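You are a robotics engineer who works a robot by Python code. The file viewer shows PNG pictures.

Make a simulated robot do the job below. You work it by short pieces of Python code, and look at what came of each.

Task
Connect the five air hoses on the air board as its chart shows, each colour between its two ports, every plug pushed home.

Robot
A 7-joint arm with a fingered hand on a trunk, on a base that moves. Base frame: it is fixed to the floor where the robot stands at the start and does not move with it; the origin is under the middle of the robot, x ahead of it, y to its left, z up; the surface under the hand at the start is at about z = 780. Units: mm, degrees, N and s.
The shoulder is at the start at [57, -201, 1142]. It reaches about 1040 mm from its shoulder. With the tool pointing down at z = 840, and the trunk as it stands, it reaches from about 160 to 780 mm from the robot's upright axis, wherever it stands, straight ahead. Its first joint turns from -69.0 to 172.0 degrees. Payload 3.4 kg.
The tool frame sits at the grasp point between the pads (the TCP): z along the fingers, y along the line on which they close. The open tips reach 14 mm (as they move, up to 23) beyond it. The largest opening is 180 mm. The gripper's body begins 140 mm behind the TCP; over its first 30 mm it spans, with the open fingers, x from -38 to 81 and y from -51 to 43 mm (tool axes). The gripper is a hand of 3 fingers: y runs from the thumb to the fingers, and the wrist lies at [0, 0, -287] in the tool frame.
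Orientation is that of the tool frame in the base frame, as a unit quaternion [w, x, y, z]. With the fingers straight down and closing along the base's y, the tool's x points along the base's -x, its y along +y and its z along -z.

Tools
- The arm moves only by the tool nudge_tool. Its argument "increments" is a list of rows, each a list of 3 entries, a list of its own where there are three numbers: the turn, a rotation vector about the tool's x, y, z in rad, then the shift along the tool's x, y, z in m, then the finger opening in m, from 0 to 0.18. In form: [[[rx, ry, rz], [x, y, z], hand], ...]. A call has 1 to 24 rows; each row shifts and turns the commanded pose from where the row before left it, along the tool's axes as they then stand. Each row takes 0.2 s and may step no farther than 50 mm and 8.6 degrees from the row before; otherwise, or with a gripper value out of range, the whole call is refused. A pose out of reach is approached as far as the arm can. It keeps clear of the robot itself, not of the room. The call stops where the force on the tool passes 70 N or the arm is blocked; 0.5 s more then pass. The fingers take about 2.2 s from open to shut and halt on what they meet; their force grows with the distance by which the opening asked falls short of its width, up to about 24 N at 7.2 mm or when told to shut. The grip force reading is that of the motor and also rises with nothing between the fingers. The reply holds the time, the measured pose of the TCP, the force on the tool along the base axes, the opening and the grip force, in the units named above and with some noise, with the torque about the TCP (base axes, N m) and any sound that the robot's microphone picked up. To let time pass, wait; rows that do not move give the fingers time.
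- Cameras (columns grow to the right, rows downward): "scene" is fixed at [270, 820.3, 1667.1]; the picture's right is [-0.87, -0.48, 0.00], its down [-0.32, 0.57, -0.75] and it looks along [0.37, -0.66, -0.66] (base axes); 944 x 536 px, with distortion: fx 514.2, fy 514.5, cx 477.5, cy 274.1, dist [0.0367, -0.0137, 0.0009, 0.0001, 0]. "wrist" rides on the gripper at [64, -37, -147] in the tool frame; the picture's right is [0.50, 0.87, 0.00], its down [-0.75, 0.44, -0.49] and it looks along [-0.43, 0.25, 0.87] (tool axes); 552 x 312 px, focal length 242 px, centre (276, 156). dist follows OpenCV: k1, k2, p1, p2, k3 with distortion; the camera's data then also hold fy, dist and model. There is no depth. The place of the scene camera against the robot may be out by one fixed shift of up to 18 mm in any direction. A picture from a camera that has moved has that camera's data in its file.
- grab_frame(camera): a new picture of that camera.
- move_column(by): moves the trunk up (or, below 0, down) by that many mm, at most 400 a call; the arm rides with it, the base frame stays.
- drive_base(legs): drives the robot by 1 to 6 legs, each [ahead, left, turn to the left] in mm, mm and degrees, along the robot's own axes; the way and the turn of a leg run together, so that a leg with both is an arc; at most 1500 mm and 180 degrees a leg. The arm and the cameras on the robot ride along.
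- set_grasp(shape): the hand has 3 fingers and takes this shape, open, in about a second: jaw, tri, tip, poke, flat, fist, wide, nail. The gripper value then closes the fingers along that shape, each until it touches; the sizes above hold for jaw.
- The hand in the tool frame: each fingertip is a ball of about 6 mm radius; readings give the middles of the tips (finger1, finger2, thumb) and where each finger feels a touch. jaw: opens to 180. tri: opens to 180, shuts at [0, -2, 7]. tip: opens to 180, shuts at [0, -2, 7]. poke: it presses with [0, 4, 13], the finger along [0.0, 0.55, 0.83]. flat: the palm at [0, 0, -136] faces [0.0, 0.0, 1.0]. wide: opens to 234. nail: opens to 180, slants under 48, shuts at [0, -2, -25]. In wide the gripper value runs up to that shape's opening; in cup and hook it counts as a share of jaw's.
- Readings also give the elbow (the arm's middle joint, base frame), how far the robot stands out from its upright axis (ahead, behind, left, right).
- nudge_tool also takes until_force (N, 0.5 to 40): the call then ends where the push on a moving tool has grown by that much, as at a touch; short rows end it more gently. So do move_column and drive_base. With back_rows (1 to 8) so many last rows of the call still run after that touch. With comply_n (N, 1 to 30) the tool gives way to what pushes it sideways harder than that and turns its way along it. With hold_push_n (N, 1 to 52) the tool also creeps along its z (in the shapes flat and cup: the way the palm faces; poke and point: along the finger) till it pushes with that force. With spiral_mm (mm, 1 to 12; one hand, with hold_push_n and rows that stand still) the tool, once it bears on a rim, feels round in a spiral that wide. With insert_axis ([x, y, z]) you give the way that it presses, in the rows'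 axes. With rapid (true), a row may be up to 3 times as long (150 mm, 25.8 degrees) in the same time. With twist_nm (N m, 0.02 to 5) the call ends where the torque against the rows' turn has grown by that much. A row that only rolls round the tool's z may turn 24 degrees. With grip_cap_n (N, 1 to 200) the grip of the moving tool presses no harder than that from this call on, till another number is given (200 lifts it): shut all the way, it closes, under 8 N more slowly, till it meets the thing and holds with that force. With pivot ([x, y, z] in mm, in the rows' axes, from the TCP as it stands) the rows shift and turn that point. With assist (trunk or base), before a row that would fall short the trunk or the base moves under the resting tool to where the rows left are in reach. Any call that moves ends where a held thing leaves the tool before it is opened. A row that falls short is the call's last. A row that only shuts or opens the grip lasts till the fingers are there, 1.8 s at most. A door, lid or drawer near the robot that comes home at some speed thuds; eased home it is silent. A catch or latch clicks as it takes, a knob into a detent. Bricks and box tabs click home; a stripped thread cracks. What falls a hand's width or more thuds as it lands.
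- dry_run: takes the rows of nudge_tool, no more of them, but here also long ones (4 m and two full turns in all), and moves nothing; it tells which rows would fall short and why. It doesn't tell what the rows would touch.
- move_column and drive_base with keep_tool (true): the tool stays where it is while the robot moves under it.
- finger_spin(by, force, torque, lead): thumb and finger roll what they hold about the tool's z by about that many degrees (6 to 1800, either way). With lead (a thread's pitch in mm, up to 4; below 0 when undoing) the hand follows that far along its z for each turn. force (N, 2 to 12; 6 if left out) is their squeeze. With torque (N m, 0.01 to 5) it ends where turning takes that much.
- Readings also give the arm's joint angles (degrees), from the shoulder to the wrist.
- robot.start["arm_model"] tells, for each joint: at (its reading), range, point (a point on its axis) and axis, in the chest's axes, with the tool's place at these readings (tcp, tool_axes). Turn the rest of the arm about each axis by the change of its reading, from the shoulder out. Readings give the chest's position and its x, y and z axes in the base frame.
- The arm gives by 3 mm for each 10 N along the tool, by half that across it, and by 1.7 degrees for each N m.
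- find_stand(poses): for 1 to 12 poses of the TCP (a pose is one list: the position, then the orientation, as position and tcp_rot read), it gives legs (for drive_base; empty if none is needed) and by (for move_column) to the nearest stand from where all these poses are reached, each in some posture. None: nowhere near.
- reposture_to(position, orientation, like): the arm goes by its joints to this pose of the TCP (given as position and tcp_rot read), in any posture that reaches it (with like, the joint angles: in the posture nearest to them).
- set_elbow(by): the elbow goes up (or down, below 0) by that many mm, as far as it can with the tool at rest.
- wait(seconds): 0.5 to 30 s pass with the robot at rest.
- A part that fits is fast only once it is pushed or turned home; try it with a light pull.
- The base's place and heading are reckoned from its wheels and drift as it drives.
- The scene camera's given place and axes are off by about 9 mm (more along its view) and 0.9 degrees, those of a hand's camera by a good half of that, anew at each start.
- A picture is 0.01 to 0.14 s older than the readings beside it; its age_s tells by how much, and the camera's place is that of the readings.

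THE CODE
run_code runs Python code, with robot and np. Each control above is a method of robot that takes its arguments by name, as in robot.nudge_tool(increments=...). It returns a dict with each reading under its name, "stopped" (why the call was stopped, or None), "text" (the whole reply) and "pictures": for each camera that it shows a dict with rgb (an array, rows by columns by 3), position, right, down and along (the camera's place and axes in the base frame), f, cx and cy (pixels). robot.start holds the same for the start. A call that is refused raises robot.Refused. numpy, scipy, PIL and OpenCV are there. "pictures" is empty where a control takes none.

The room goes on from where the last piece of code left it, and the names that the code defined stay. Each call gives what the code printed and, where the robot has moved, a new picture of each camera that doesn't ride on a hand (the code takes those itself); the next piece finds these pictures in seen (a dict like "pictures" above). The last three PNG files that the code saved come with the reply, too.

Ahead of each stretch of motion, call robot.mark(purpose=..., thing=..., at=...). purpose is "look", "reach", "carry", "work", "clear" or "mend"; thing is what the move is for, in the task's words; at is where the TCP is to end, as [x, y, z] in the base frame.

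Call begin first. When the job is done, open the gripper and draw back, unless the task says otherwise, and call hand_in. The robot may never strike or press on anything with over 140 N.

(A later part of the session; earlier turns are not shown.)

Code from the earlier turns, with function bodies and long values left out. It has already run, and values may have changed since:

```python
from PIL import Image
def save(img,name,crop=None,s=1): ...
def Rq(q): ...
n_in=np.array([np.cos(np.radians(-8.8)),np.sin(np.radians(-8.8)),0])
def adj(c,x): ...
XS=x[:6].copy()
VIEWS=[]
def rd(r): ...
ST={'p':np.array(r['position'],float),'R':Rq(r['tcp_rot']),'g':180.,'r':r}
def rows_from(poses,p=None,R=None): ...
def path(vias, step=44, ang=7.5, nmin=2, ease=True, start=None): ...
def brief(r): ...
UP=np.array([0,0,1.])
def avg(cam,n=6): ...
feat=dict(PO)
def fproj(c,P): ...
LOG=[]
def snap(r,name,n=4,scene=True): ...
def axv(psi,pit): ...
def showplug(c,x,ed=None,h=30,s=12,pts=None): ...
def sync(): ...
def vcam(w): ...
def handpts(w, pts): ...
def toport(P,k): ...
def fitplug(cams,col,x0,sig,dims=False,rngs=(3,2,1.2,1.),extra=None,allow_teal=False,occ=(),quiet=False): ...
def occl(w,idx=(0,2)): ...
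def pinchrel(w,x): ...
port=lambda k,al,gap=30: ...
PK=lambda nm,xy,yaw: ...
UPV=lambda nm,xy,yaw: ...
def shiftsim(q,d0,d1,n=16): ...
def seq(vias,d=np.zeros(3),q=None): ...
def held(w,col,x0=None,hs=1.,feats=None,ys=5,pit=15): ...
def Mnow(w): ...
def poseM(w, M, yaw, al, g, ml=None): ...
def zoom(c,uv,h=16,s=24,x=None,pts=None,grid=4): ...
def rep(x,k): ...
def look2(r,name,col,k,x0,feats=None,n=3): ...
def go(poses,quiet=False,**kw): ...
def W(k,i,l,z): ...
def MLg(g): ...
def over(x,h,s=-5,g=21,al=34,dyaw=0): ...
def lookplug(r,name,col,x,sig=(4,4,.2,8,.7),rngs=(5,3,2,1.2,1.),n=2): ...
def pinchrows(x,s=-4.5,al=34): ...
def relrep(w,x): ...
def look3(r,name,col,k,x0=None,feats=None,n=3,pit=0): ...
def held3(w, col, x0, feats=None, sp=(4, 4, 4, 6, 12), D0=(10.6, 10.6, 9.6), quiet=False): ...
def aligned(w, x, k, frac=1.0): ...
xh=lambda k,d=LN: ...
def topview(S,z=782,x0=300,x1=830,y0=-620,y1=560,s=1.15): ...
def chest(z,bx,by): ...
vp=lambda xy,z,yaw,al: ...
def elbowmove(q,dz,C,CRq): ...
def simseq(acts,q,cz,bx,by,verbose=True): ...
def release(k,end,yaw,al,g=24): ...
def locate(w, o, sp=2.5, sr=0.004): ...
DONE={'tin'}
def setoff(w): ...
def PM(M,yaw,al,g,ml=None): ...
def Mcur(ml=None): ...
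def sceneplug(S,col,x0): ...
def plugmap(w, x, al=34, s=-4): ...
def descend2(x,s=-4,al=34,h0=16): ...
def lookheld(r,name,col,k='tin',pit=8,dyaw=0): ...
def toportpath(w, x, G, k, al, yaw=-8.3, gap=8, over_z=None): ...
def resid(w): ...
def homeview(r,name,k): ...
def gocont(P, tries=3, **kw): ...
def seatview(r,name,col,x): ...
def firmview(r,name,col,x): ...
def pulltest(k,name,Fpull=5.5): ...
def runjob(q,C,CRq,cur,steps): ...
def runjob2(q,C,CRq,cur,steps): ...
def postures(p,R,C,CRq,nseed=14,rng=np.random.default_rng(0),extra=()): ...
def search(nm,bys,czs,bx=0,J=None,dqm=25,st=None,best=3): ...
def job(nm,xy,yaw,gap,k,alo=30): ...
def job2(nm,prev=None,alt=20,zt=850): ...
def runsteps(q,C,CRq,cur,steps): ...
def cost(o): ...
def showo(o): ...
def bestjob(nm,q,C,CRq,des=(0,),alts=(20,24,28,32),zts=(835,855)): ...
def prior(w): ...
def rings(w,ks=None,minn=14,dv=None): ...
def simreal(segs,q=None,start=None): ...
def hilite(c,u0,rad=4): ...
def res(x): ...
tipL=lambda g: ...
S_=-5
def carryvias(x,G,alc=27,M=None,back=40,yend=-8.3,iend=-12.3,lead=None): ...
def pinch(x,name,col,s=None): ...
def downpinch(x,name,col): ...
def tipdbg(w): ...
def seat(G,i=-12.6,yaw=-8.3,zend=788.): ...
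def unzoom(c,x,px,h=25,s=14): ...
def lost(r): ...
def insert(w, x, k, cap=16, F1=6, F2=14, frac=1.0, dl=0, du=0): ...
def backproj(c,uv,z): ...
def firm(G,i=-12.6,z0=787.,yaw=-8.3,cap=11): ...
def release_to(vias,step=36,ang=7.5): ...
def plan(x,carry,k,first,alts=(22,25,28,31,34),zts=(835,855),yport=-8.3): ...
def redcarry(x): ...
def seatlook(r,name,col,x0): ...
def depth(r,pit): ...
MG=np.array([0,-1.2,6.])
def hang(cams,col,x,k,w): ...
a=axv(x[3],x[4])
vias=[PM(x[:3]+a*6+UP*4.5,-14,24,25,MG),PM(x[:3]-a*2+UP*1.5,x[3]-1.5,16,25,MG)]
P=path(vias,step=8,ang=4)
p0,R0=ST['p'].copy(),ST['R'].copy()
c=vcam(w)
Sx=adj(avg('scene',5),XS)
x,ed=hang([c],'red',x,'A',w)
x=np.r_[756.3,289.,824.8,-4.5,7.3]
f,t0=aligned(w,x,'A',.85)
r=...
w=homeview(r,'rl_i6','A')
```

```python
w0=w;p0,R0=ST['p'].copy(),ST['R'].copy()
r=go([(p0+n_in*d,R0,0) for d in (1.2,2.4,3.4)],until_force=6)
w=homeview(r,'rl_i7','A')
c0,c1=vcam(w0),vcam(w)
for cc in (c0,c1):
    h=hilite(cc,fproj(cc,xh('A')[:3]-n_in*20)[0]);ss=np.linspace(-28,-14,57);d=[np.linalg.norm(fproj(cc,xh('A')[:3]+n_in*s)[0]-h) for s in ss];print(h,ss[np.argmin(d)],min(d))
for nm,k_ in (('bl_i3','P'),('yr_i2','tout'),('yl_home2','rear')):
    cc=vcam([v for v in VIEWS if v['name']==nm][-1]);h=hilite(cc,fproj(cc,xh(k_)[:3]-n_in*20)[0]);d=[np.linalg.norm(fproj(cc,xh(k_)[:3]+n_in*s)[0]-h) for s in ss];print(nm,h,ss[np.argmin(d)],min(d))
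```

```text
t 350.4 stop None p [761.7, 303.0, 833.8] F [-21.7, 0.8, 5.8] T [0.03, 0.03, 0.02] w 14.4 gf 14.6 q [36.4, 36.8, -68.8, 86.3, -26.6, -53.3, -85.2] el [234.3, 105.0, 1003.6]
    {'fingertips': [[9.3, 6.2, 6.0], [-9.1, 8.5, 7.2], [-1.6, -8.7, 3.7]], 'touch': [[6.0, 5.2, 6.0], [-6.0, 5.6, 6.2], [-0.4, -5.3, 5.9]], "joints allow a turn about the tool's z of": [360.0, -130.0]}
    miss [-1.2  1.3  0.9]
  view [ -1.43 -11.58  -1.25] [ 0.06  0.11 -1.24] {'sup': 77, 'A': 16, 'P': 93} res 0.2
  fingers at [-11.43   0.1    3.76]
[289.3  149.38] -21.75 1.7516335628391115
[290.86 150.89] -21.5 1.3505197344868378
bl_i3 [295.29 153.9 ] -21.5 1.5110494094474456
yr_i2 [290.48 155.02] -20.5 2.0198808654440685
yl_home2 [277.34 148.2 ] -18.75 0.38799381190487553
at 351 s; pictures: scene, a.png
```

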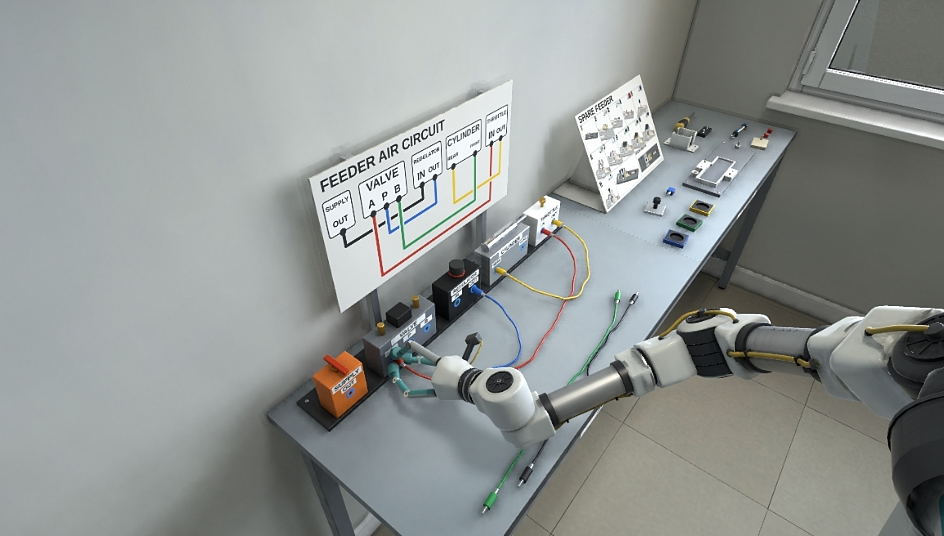

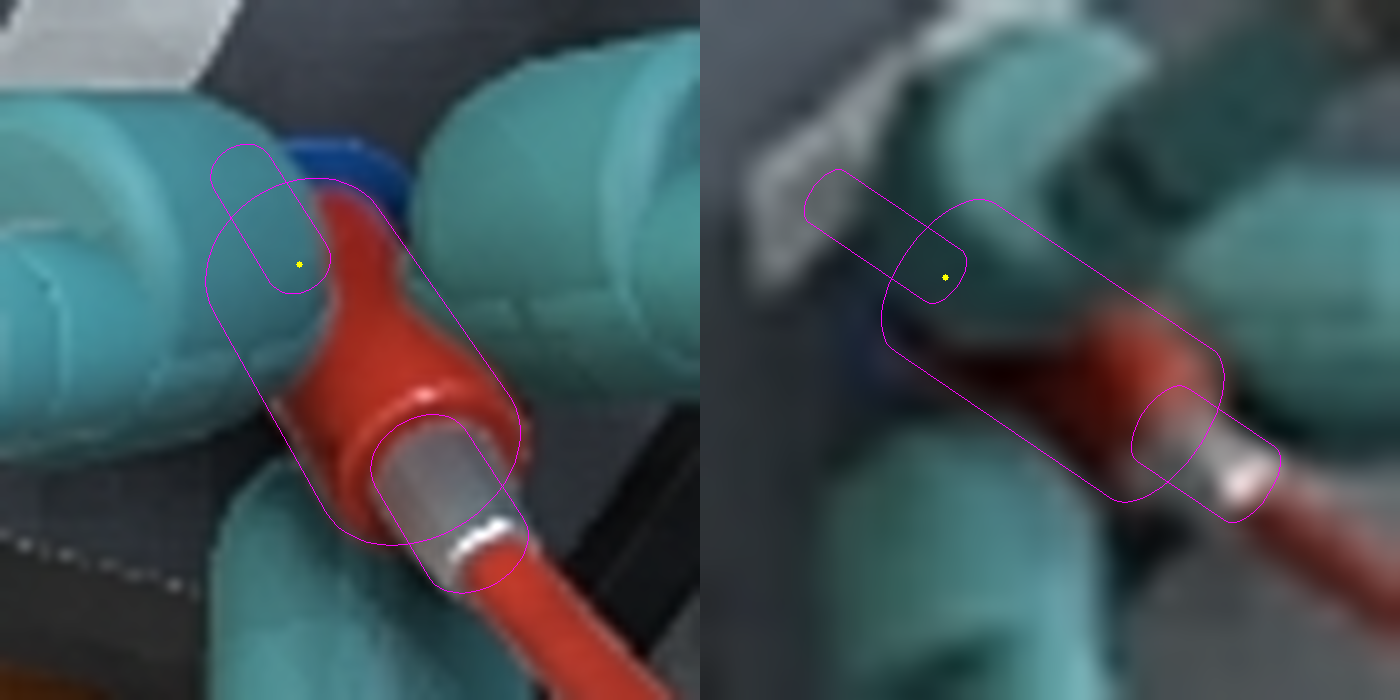

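```python
ST['p']=LOG[-2][0][0]+n_in*3.4;ST['R']=LOG[-2][0][1].copy()
def go(poses,quiet=False,**kw):
    for i in range(0,len(poses),24):
        ch=poses[i:i+24]
        r=robot.nudge_tool(increments=rows_from(ch),**kw);ST.update(g=ch[-1][2],r=r)
        dp=np.array(r['position'])-ch[-1][0]
        if r['stopped'] or np.linalg.norm(dp)>9+.6*np.linalg.norm(r['contact_force']): sync()
        else: ST['p'],ST['R']=ch[-1][0].copy(),ch[-1][1].copy()
        LOG.append((ch[-1],np.array(r['position']),Rq(r['tcp_rot']),rd(r)))
        if not quiet: brief(r);print('    miss',dp.round(1))
        if r['stopped']: break
    return r
def pulltest(k,name,Fpull=5.5):
    p0,R0=ST['p'].copy(),ST['R'].copy();Fp=max(0,-np.array(ST['r']['contact_force'])@n_in)
    d1=(Fp+Fpull+.7)*.58
    robot.mark(purpose='work',thing='light pull on the plug in port '+k,at=list(map(float,p0-n_in*d1)))
    ds=list(np.arange(2.8,d1-4,2.8))+[d1-e for e in (3.2,1.9,.8,0)]
    r=go([(p0-n_in*d,R0,0) for d in ds],until_force=float(Fp+Fpull+2))
    print('  pull',round(np.array(r['contact_force'])@n_in,1));return r,homeview(r,name,k)
r,w=pulltest('A','rl_pull')
Sx=adj(avg('scene',4),XS)
xs=sceneplug(Sx,'gr',[470,431,86])
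Image.fromarray(topview(Sx)).save('b.png')
```

```text
t 352.4 stop None p [758.6, 300.8, 833.8] F [5.5, -0.8, 0.6] T [-0.01, -0.05, 0.01] w 13.0 gf 14.9 q [35.7, 37.3, -68.6, 87.6, -27.5, -54.2, -84.9] el [229.9, 101.9, 1005.5]
    {'fingertips': [[8.5, 5.3, 7.6], [-9.9, 7.1, 6.8], [0.4, -9.1, 4.2]], 'touch': [[5.4, 4.3, 5.5], [-6.2, 5.1, 6.7], [-0.8, -6.1, 8.2]], "joints allow a turn about the tool's z of": [350.0, -130.0]}
    miss [ 2.9 -0.9  3.3]
  pull 5.6
  view [ -3.24 -10.52   0.42] [ 0.11  0.1  -1.16] {'sup': 77, 'A': 16, 'P': 93} res 0.1
  fingers at [-14.46  -0.54   3.35]
gr fit [470.26 430.14 785.    86.6   -0.  ] sd [0.41 1.24 0.1  2.55 0.5 ] n [44] rms 0.16
at 352 s; pictures: scene, a.png, c.png, b.png
```

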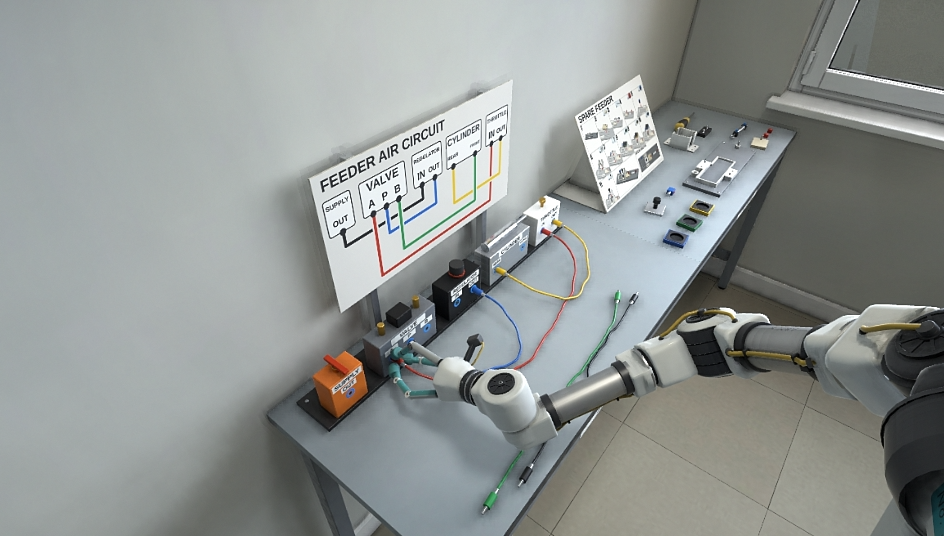

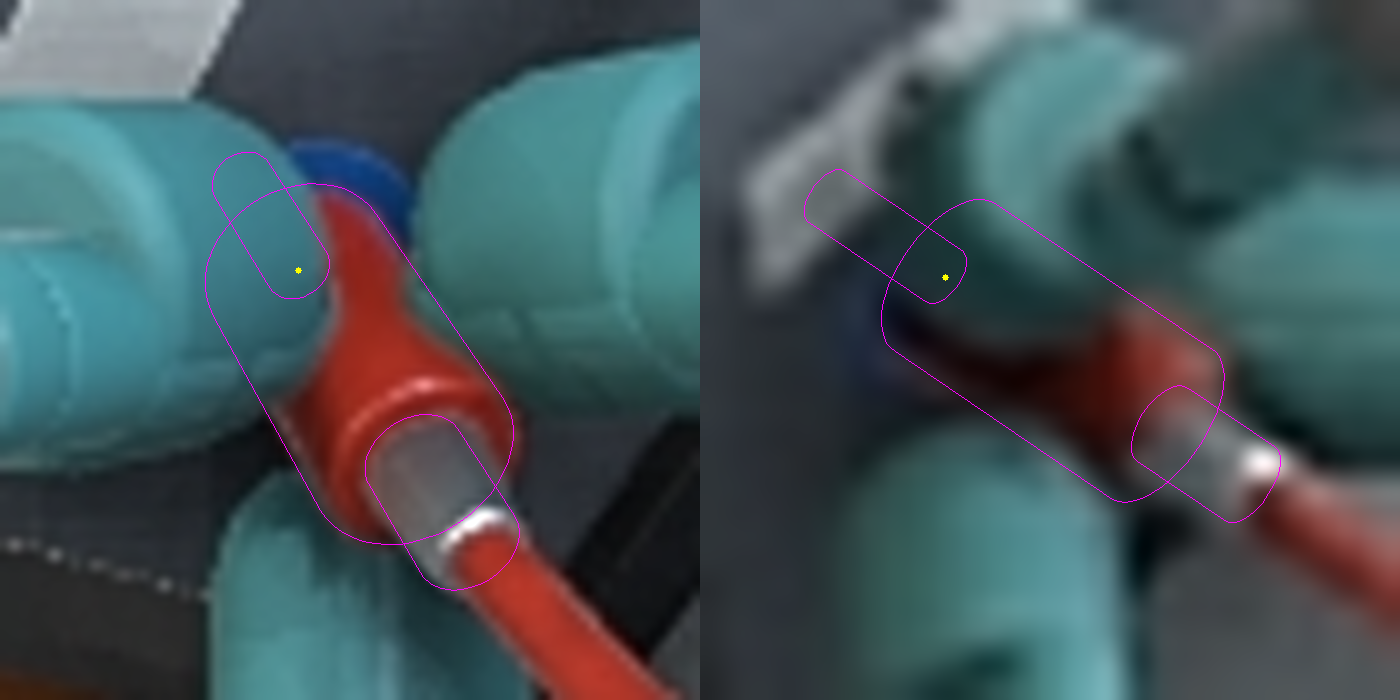

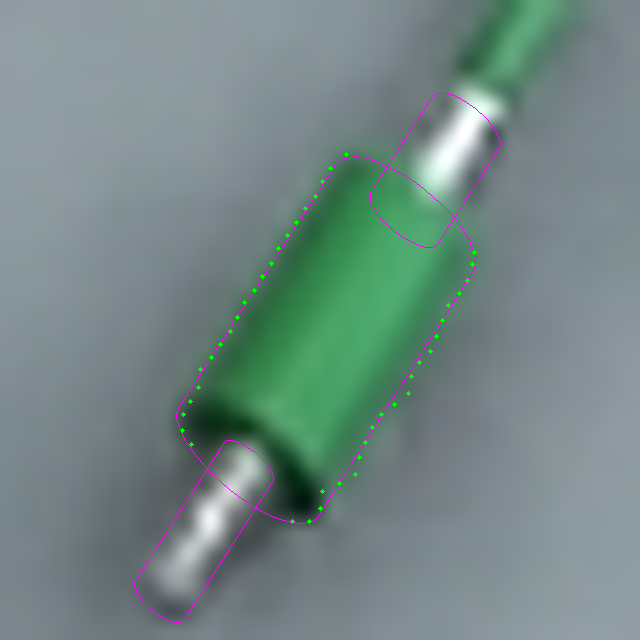

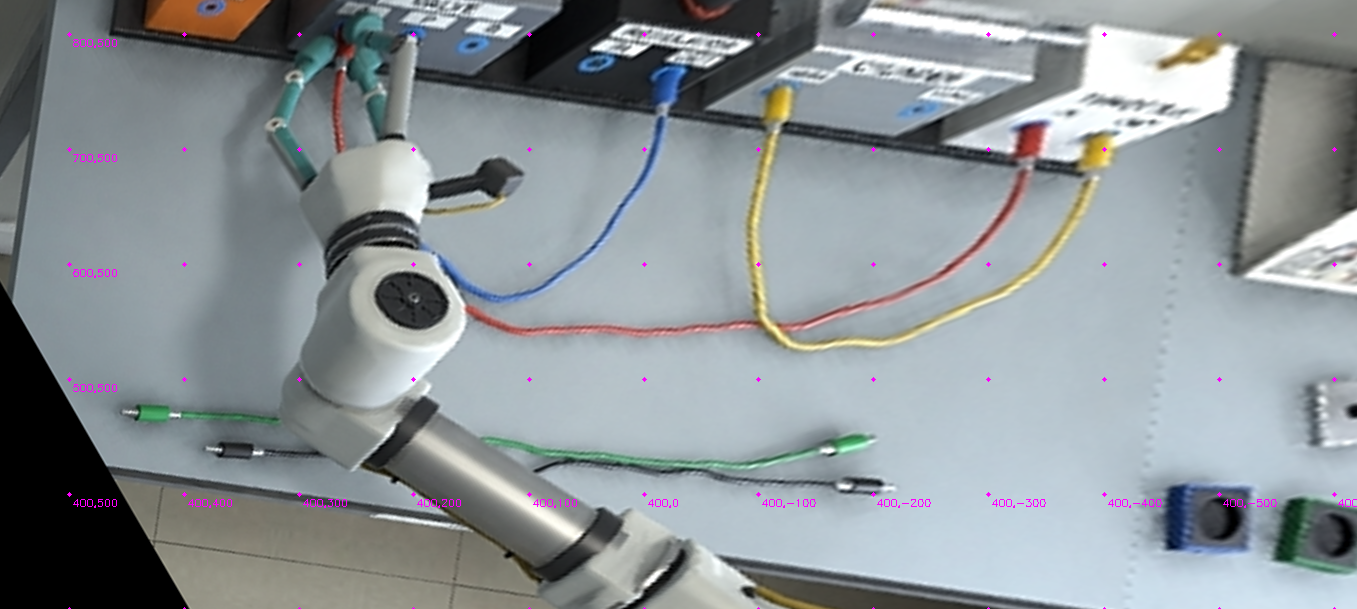

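```python
DONE.add('A')
x=xs.copy();x[3]=83;G=412.5;k='B'
def grcarry(x): return [PM(np.r_[(x[:3]+axv(x[3],0)*S_)[:2],795],x[3],31,11),PM([497,405,805],70,27,11),PM([580,305,818],38,26,11),PM([655,205,820],12,26,11),PM(W('tin',-46,G+8,808),-3,28,11),PM(W('tin',-26,G+.5,803),-5,30,11),PM(W('tin',-12.3,G,801),-5,31,11)]
P=plan(x,grcarry(x),k,lambda alt,zt:[PM(W('A',-95,30,max(zt,850)),10,(alt+22)/2,23)],alts=(19,22,25,28,31));print(len(P))
```

```text
[(19, 25, 855), (19, 25, 835), (20, 28, 835), (20, 22, 855), (20, 28, 855), (22, 22, 835), (23, 31, 835), (26, 31, 855), (28, 19, 855), (30, 19, 835)]
   go       30   59  -60   95  -59   44  -87 |  162   -5 1080 sv 0.12 e 0 z 1005..1109 dq 10
   pick     29   57  -60   92  -58   44  -90 |  161    1 1069 sv 0.34 e 0 z 1069..1075 dq 1
   carry    31   53  -61   87  -11  -34  -95 |  181   18 1056 sv 0.15 e 0 z 1055..1076 dq 6
   port     31   51  -60   98  -14  -48  -94 |  186   28 1046 sv 0.29 e 0 z 1034..1053 dq 5
17
at 352 s; pictures: none, as the robot has not moved
```

```python
robot.mark(purpose='clear',thing='let go of the red plug in port A',at=list(map(float,P[-1][0])))
r=go(P)
w,x=lookplug(r,'gl_h','gr',xs,sig=(6,6,.2,8,.7),rngs=(7,5,3,2,1.2,1))
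Image.fromarray(plugmap(w,x,s=S_)).save('b.png');save(w['rgb'],'c.png',None,2)
```

```text
t 356.3 stop None p [467.7, 429.6, 818.6] F [1.1, -0.1, -0.9] T [0.0, 0.01, -0.01] w 22.1 gf 0.1 q [29.5, 58.5, -59.5, 94.7, -59.9, 44.7, -87.0] el [158.1, -1.2, 1074.3]
    {'fingertips': [[14.8, 7.9, 7.3], [-15.3, 8.6, 7.6], [0.3, -16.6, 7.6]], "joints allow a turn about the tool's z of": [320.0, -90.0]}
    miss [ 0.7 -0.1  0.2]
  no ports in view
gr fit [470.43 429.14 785.15  86.72   0.43] sd [0.13 0.35 0.28 0.64 0.85] n [60] rms 0.85
  tips rel [-5.05  0.17 21.06]
at 356 s; pictures: scene, a.png, b.png, c.png
```

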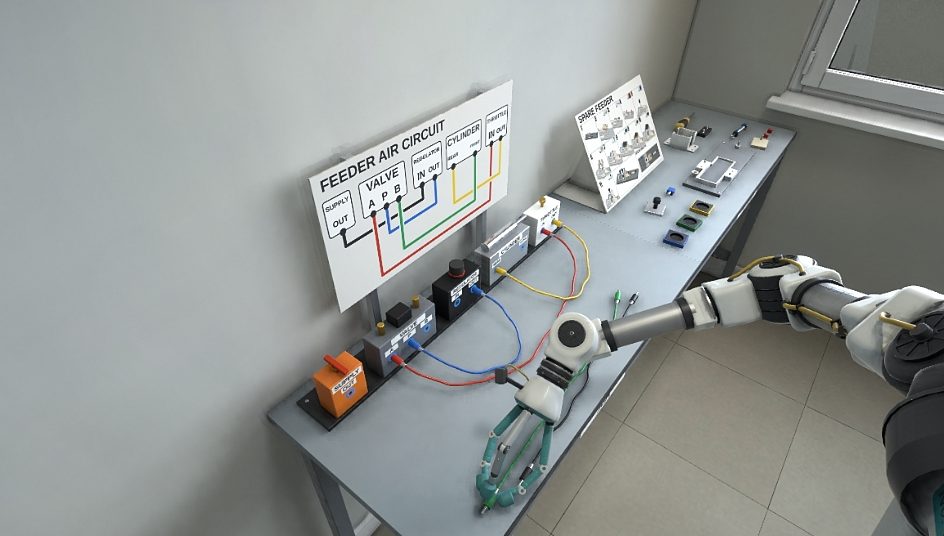

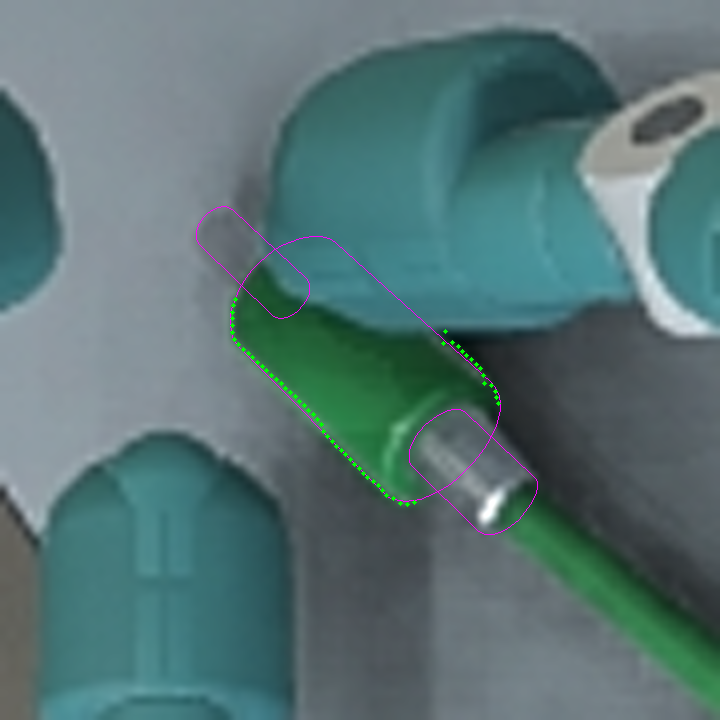

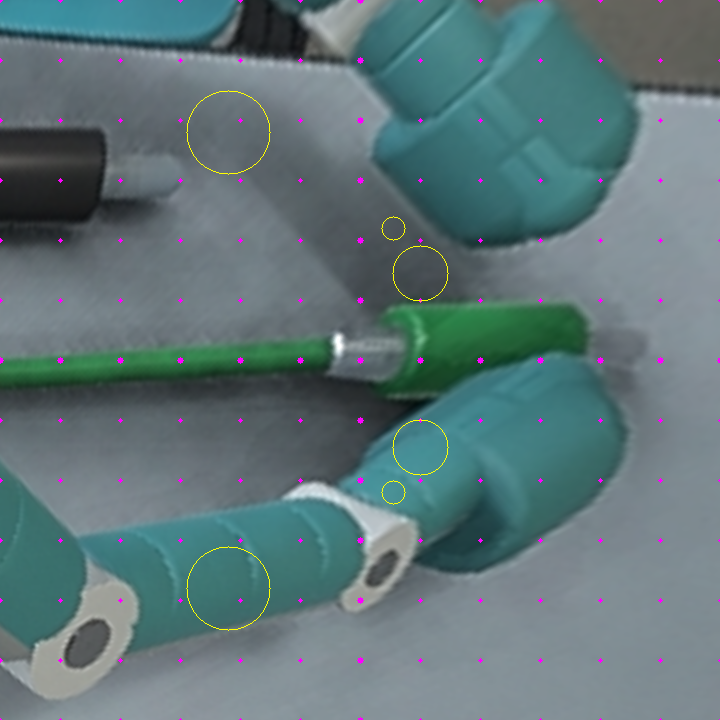

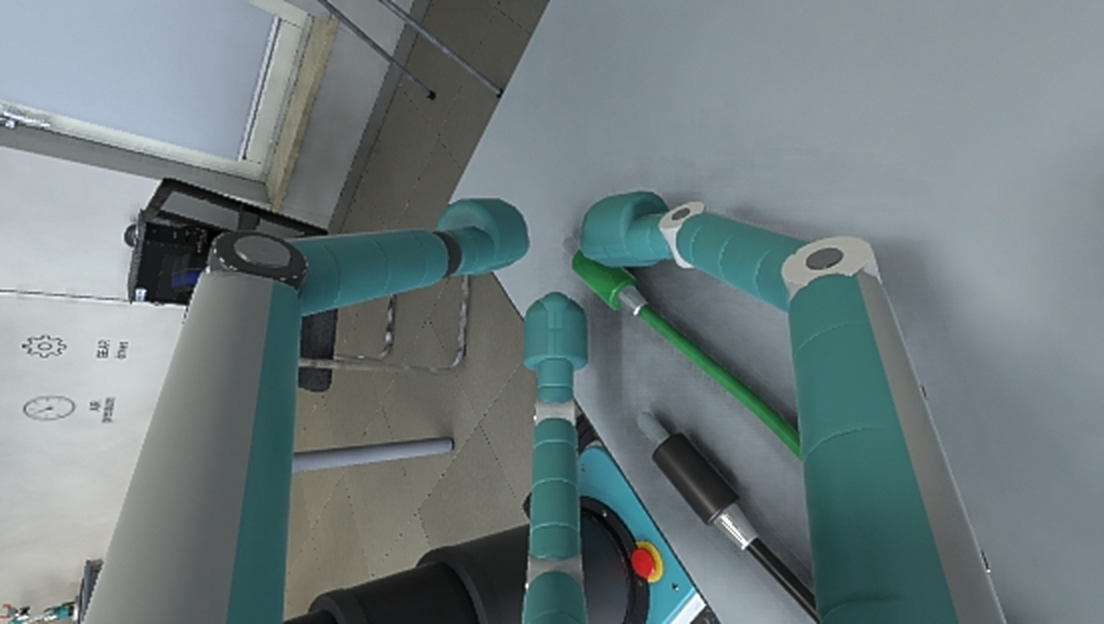

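```python
def downpinch(x,name,col,dy=0):
    x=x.copy();x[2]=785.1;x[4]=0;xd=x.copy();xd[3]+=dy
    xd[:3]+=(axv(x[3],0)-axv(xd[3],0))*S_
    r=go(descend2(xd,s=S_,al=34));w,x1=lookplug(r,name+'_d',col,x)
    a=axv(x1[3],0);t=np.array([a,np.cross(UP,a),UP])@(handpts(w,MLg(ST['g']))[0]-x1[:3])
    x1[2]=785.2;x1[4]=0
    if r['stopped'] or abs(t[1])>2.5 or abs(t[2])>2.4 or abs(x1[3]-x[3])>5 or np.linalg.norm(r['contact_force'])>5: print('CHECK');return r,w,x1,False
    y1=(x1[3]+x[3])/2;x1[3]=y1+dy;x1[:3]+=(axv(y1,0)-axv(x1[3],0))*S_
    r,w,x2=pinch(x1,name+'_p',col);return r,w,x1,True
robot.mark(purpose='reach',thing='the left green plug',at=list(map(float,over(x,-1,S_)[0])))
r,w,x,ok=downpinch(x,'gl','gr',dy=-3.7)
save(w['rgb'],'c.png',None,2)
```

```text
t 357.8 stop None p [468.1, 428.4, 796.6] F [-0.4, 0.0, 2.0] T [-0.03, 0.02, 0.02] w 22.1 gf 0.1 q [28.2, 56.9, -59.5, 92.1, -59.5, 44.6, -89.6] el [158.4, 7.1, 1065.4]
    {'fingertips': [[14.7, 7.4, 6.3], [-14.3, 7.5, 7.1], [0.3, -16.6, 7.6]], 'touch': [[22.0, 15.5, 6.5], [-22.3, 16.2, 7.8], None], "joints allow a turn about the tool's z of": [320.0, -80.0]}
    miss [ 0.9 -1.3 -0.1]
  no ports in view
gr fit [470.87 429.25 785.09  86.46  -0.28] sd [0.11 0.27 0.22 0.55 0.69] n [78] rms 0.94
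  tips rel [-5.14  0.2  -0.8 ]
t 358.6 stop None p [468.1, 427.2, 796.3] F [-0.5, -0.2, 0.9] T [0.02, 0.02, 0.04] w 19.2 gf 2.9 q [28.0, 56.8, -59.5, 92.0, -59.5, 44.5, -89.9] el [157.3, 4.6, 1064.4]
    {'fingertips': [[12.0, 4.3, 6.8], [-13.3, 6.6, 6.2], [0.5, -13.9, 6.8]], 'touch': [[7.2, 6.2, 6.1], [-11.6, 7.1, 6.9], None], "joints allow a turn about the tool's z of": [330.0, -80.0]}
    miss [ 0.8 -1.3  2.7]
  no ports in view
gr fit [469.03 428.97 786.14  88.37  -3.01] sd [0.41 0.95 0.95 0.9  1.87] n [58] rms 0.72
  tips in plug frame [[-4.5, -12.2, 0.2], [-3.9, 13.2, -1.3], [6.0, -1.7, 15.8]]
at 360 s; pictures: scene, a.png, b.png, c.png
```

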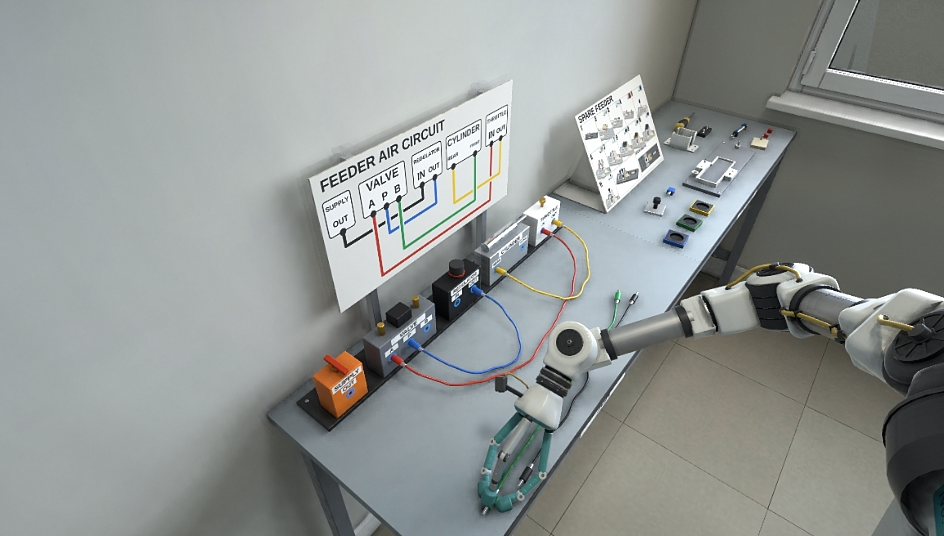

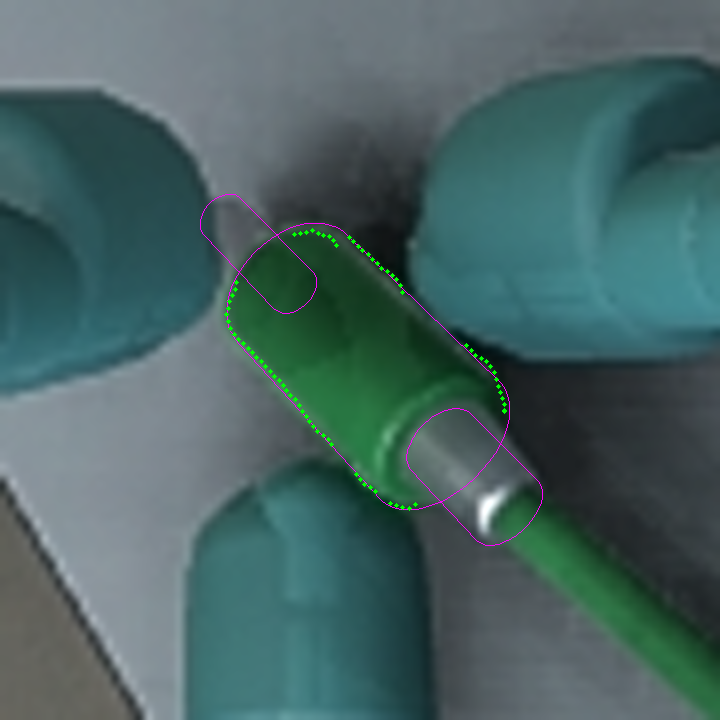

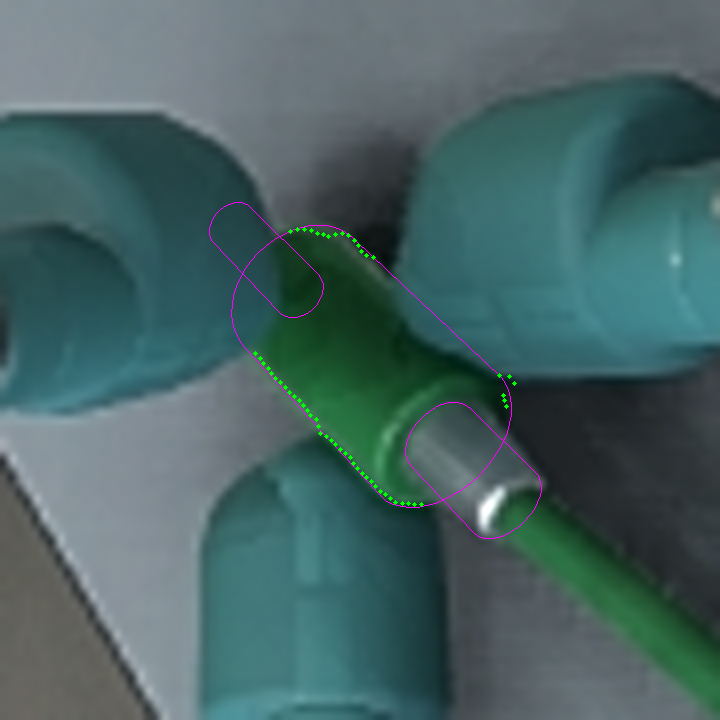

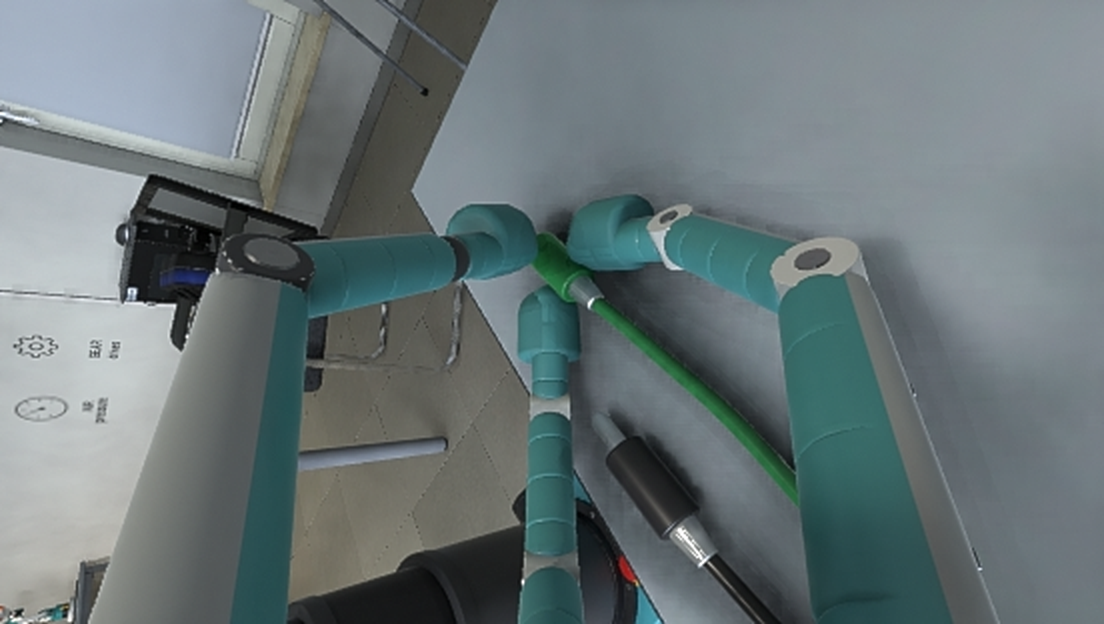

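```python
vias=grcarry(x);vias[0]=PM(np.r_[Mcur()[:2],797],x[3],31.5,11)
P=path(vias,step=26,ang=5.5);showo(simreal([('carry',P)]));print(len(P))
robot.mark(purpose='carry',thing='the green plug to port B',at=list(map(float,P[-1][0])))
r=gocont(P)
w,x=lookheld(r,'gl_g','gr',dyaw=3)
Sx=adj(avg('scene',4),XS);Image.fromarray(showplug(Sx,x,None,25,14)).save('c.png');print(tipdbg(w))
```

```text
carry    33   53  -63   88  -11  -34  -93 |  182   15 1058 sv 0.14 e 0 z 1057..1079 dq 6
20
t 365.3 stop None p [745.0, 148.5, 812.6] F [0.1, 0.3, -0.1] T [0.0, 0.04, 0.0] w 19.1 gf 2.2 q [31.4, 53.1, -60.6, 88.6, -10.5, -34.8, -96.2] el [180.2, 18.9, 1054.2]
    {'fingertips': [[13.1, 5.7, 6.6], [-13.3, 6.6, 6.2], [0.5, -13.9, 6.8]], 'touch': [[6.0, 6.0, 6.6], [-7.3, 6.2, 6.6], None], "joints allow a turn about the tool's z of": [360.0, -140.0]}
    miss [0.5 2.2 1.7]
  view [ -5.53 -10.59  -0.56] [-0.04  0.12 -1.17] {'sup': 15, 'B': 94, 'rin': 145} res 0.1
gr fit [747.95 135.06 803.46  -3.47   9.43] sd [1.03 0.46 0.98 1.31 2.66] n [67] rms 1.09
  pinch at [-3.09  0.67 -2.29] yaw off 0.3
  pinch [-11.57 415.04 -27.25] plug [ -9.22 414.6  -24.53]
[array([-11.1, 401.9, -27. ]), array([-13.5, 428.2, -27.7]), array([ -1.7, 415.2, -10.3])]
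at 371 s; pictures: scene, a.png, b.png, c.png
```

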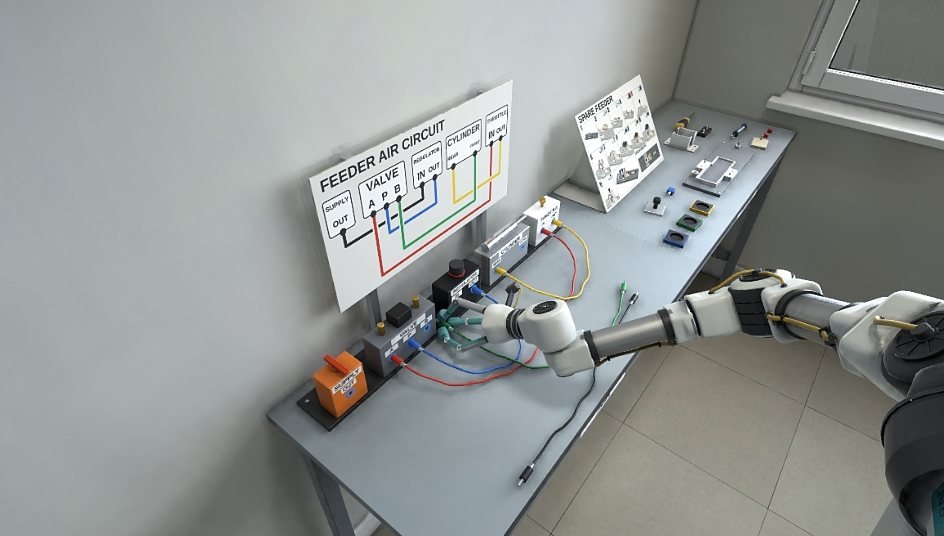

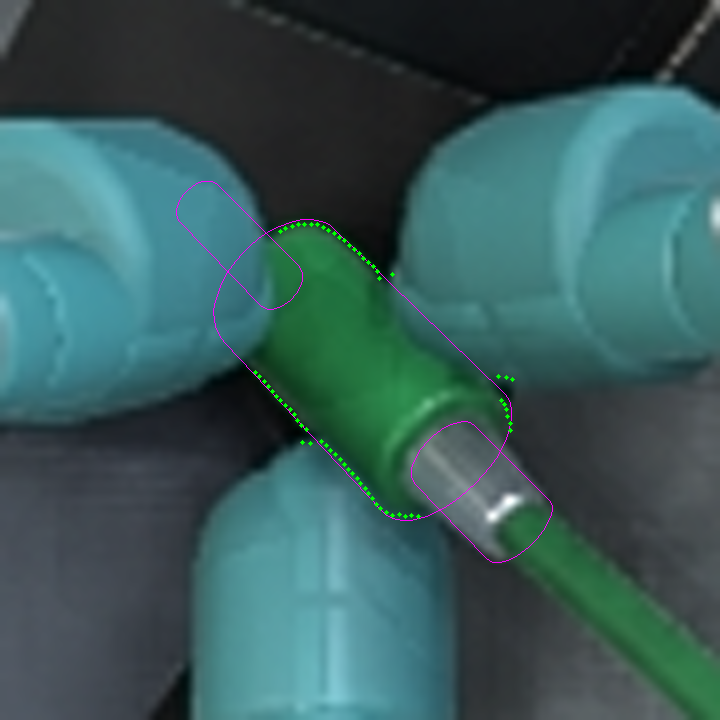

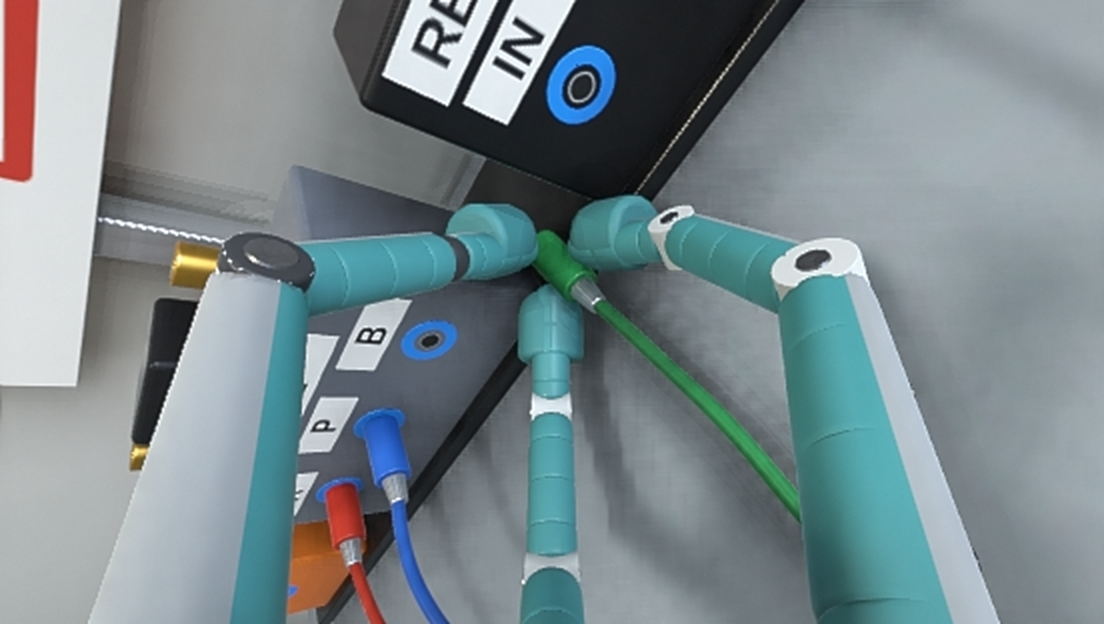

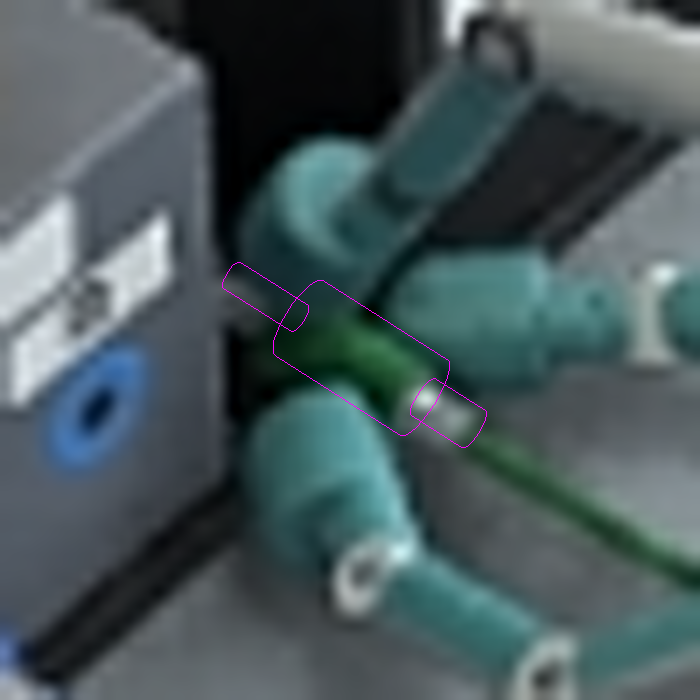

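```python
G=414.
r=seat(G,i=-12.6,yaw=-5,zend=786.8)
w,x=seatlook(r,'gl_s','gr',np.r_[W('tin',-8.5,G,795.5),-3,5]);print(depth(r,x[4]),depth(r,2))
```

```text
t 372.6 stop None p [742.4, 146.7, 801.9] F [-0.3, 1.4, 1.6] T [0.01, -0.02, -0.01] w 19.0 gf 2.5 q [30.3, 52.5, -60.1, 87.3, -12.3, -33.9, -95.3] el [175.9, 23.9, 1050.2]
    {'fingertips': [[12.5, 5.1, 6.5], [-13.0, 4.6, 5.7], [0.5, -13.9, 6.8]], 'touch': [[6.1, 5.1, 5.6], [-8.4, 4.8, 6.0], [0.0, -10.6, 10.4]], "joints allow a turn about the tool's z of": [360.0, -140.0]}
    miss [-1.   1.3  5. ]
  view [ -5.74 -10.76  -1.92] [ 0.07  0.13 -1.22] {'B': 99, 'rin': 153} res 0.0
[array([-14. , 400.1, -37.5]), array([-16. , 425.5, -36.9]), array([ -4.7, 412.8, -21.5])]
gr fit [744.85 133.16 795.73  -3.38  13.93] sd [0.44 0.18 0.37 1.21 2.93] n [65] rms 1.22
  tips in plug frame [[-4.2, -12.0, -4.4], [-3.9, 13.5, -3.8], [9.7, -0.1, 8.7]]
[np.float64(2.0), np.float64(1.1)] [np.float64(4.5), np.float64(3.6)]
at 373 s; pictures: scene, a.png
```

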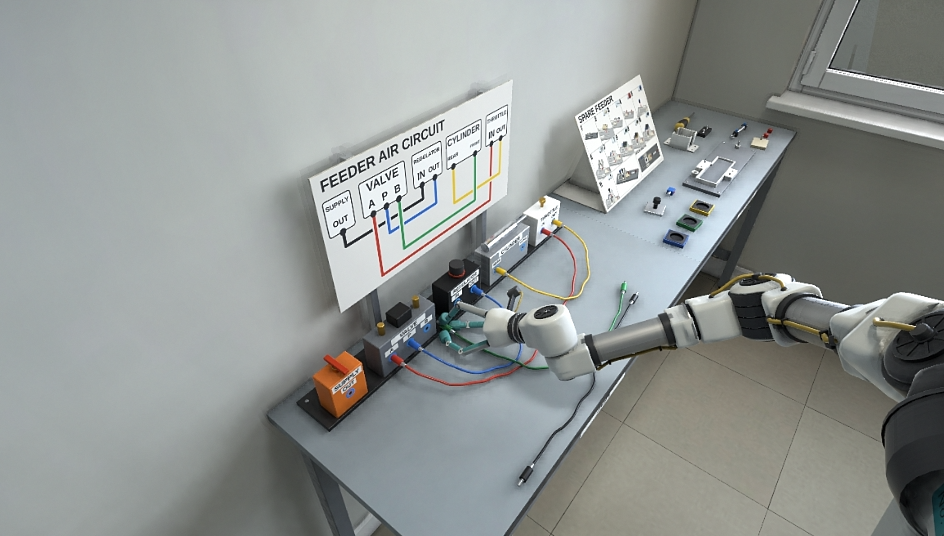

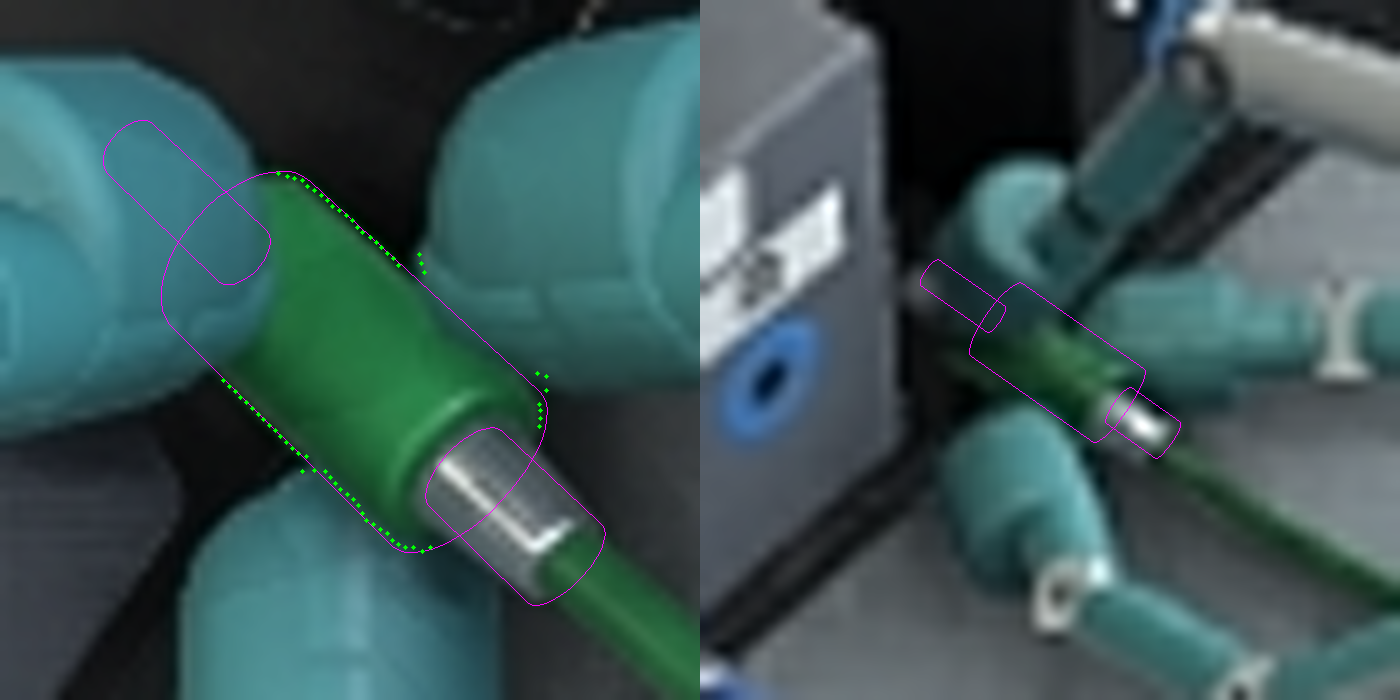

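```python
p0,R0=ST['p'].copy(),ST['R'].copy()
r=gocont([(p0+n_in*2+UP*.5,R0,11),(p0+n_in*3.2-UP*.8,R0,11),(p0+n_in*3.2-UP*2.8,R0,11)])
w,x=seatlook(r,'gl_s2','gr',np.r_[W('tin',-7.5,G,795.5),-3,3]);print(depth(r,x[4]),depth(r,2))
```

```text
t 374.3 stop None p [744.8, 145.5, 799.7] F [-1.6, -0.2, 4.0] T [0.02, -0.04, 0.01] w 17.0 gf 2.2 q [30.4, 51.9, -60.0, 86.1, -12.7, -33.3, -95.2] el [176.9, 26.3, 1045.6]
    {'fingertips': [[9.8, 4.6, 5.6], [-12.4, 4.9, 6.6], [0.3, -15.4, 7.0]], 'touch': [[9.6, 2.6, 10.9], [-6.9, 2.8, 4.1], [0.1, -11.0, 9.1]], "joints allow a turn about the tool's z of": [360.0, -140.0]}
    miss [-1.7  0.6  5.6]
  view [ -5.43 -11.28  -1.13] [-0.01  0.12 -1.18] {'B': 101, 'rin': 156} res 0.0
[array([-11.8, 402.4, -38.4]), array([-12.5, 424.6, -39.4]), array([ -1. , 412.7, -22.1])]
gr fit [748.31 133.43 795.57  -5.13   3.34] sd [0.31 0.12 0.21 0.81 1.55] n [61] rms 0.59
  tips in plug frame [[-4.1, -10.5, -5.8], [-3.6, 11.7, -6.8], [8.2, -0.8, 9.9]]
[np.float64(4.5), np.float64(5.3)] [np.float64(4.8), np.float64(5.5)]
at 375 s; pictures: scene, a.png
```

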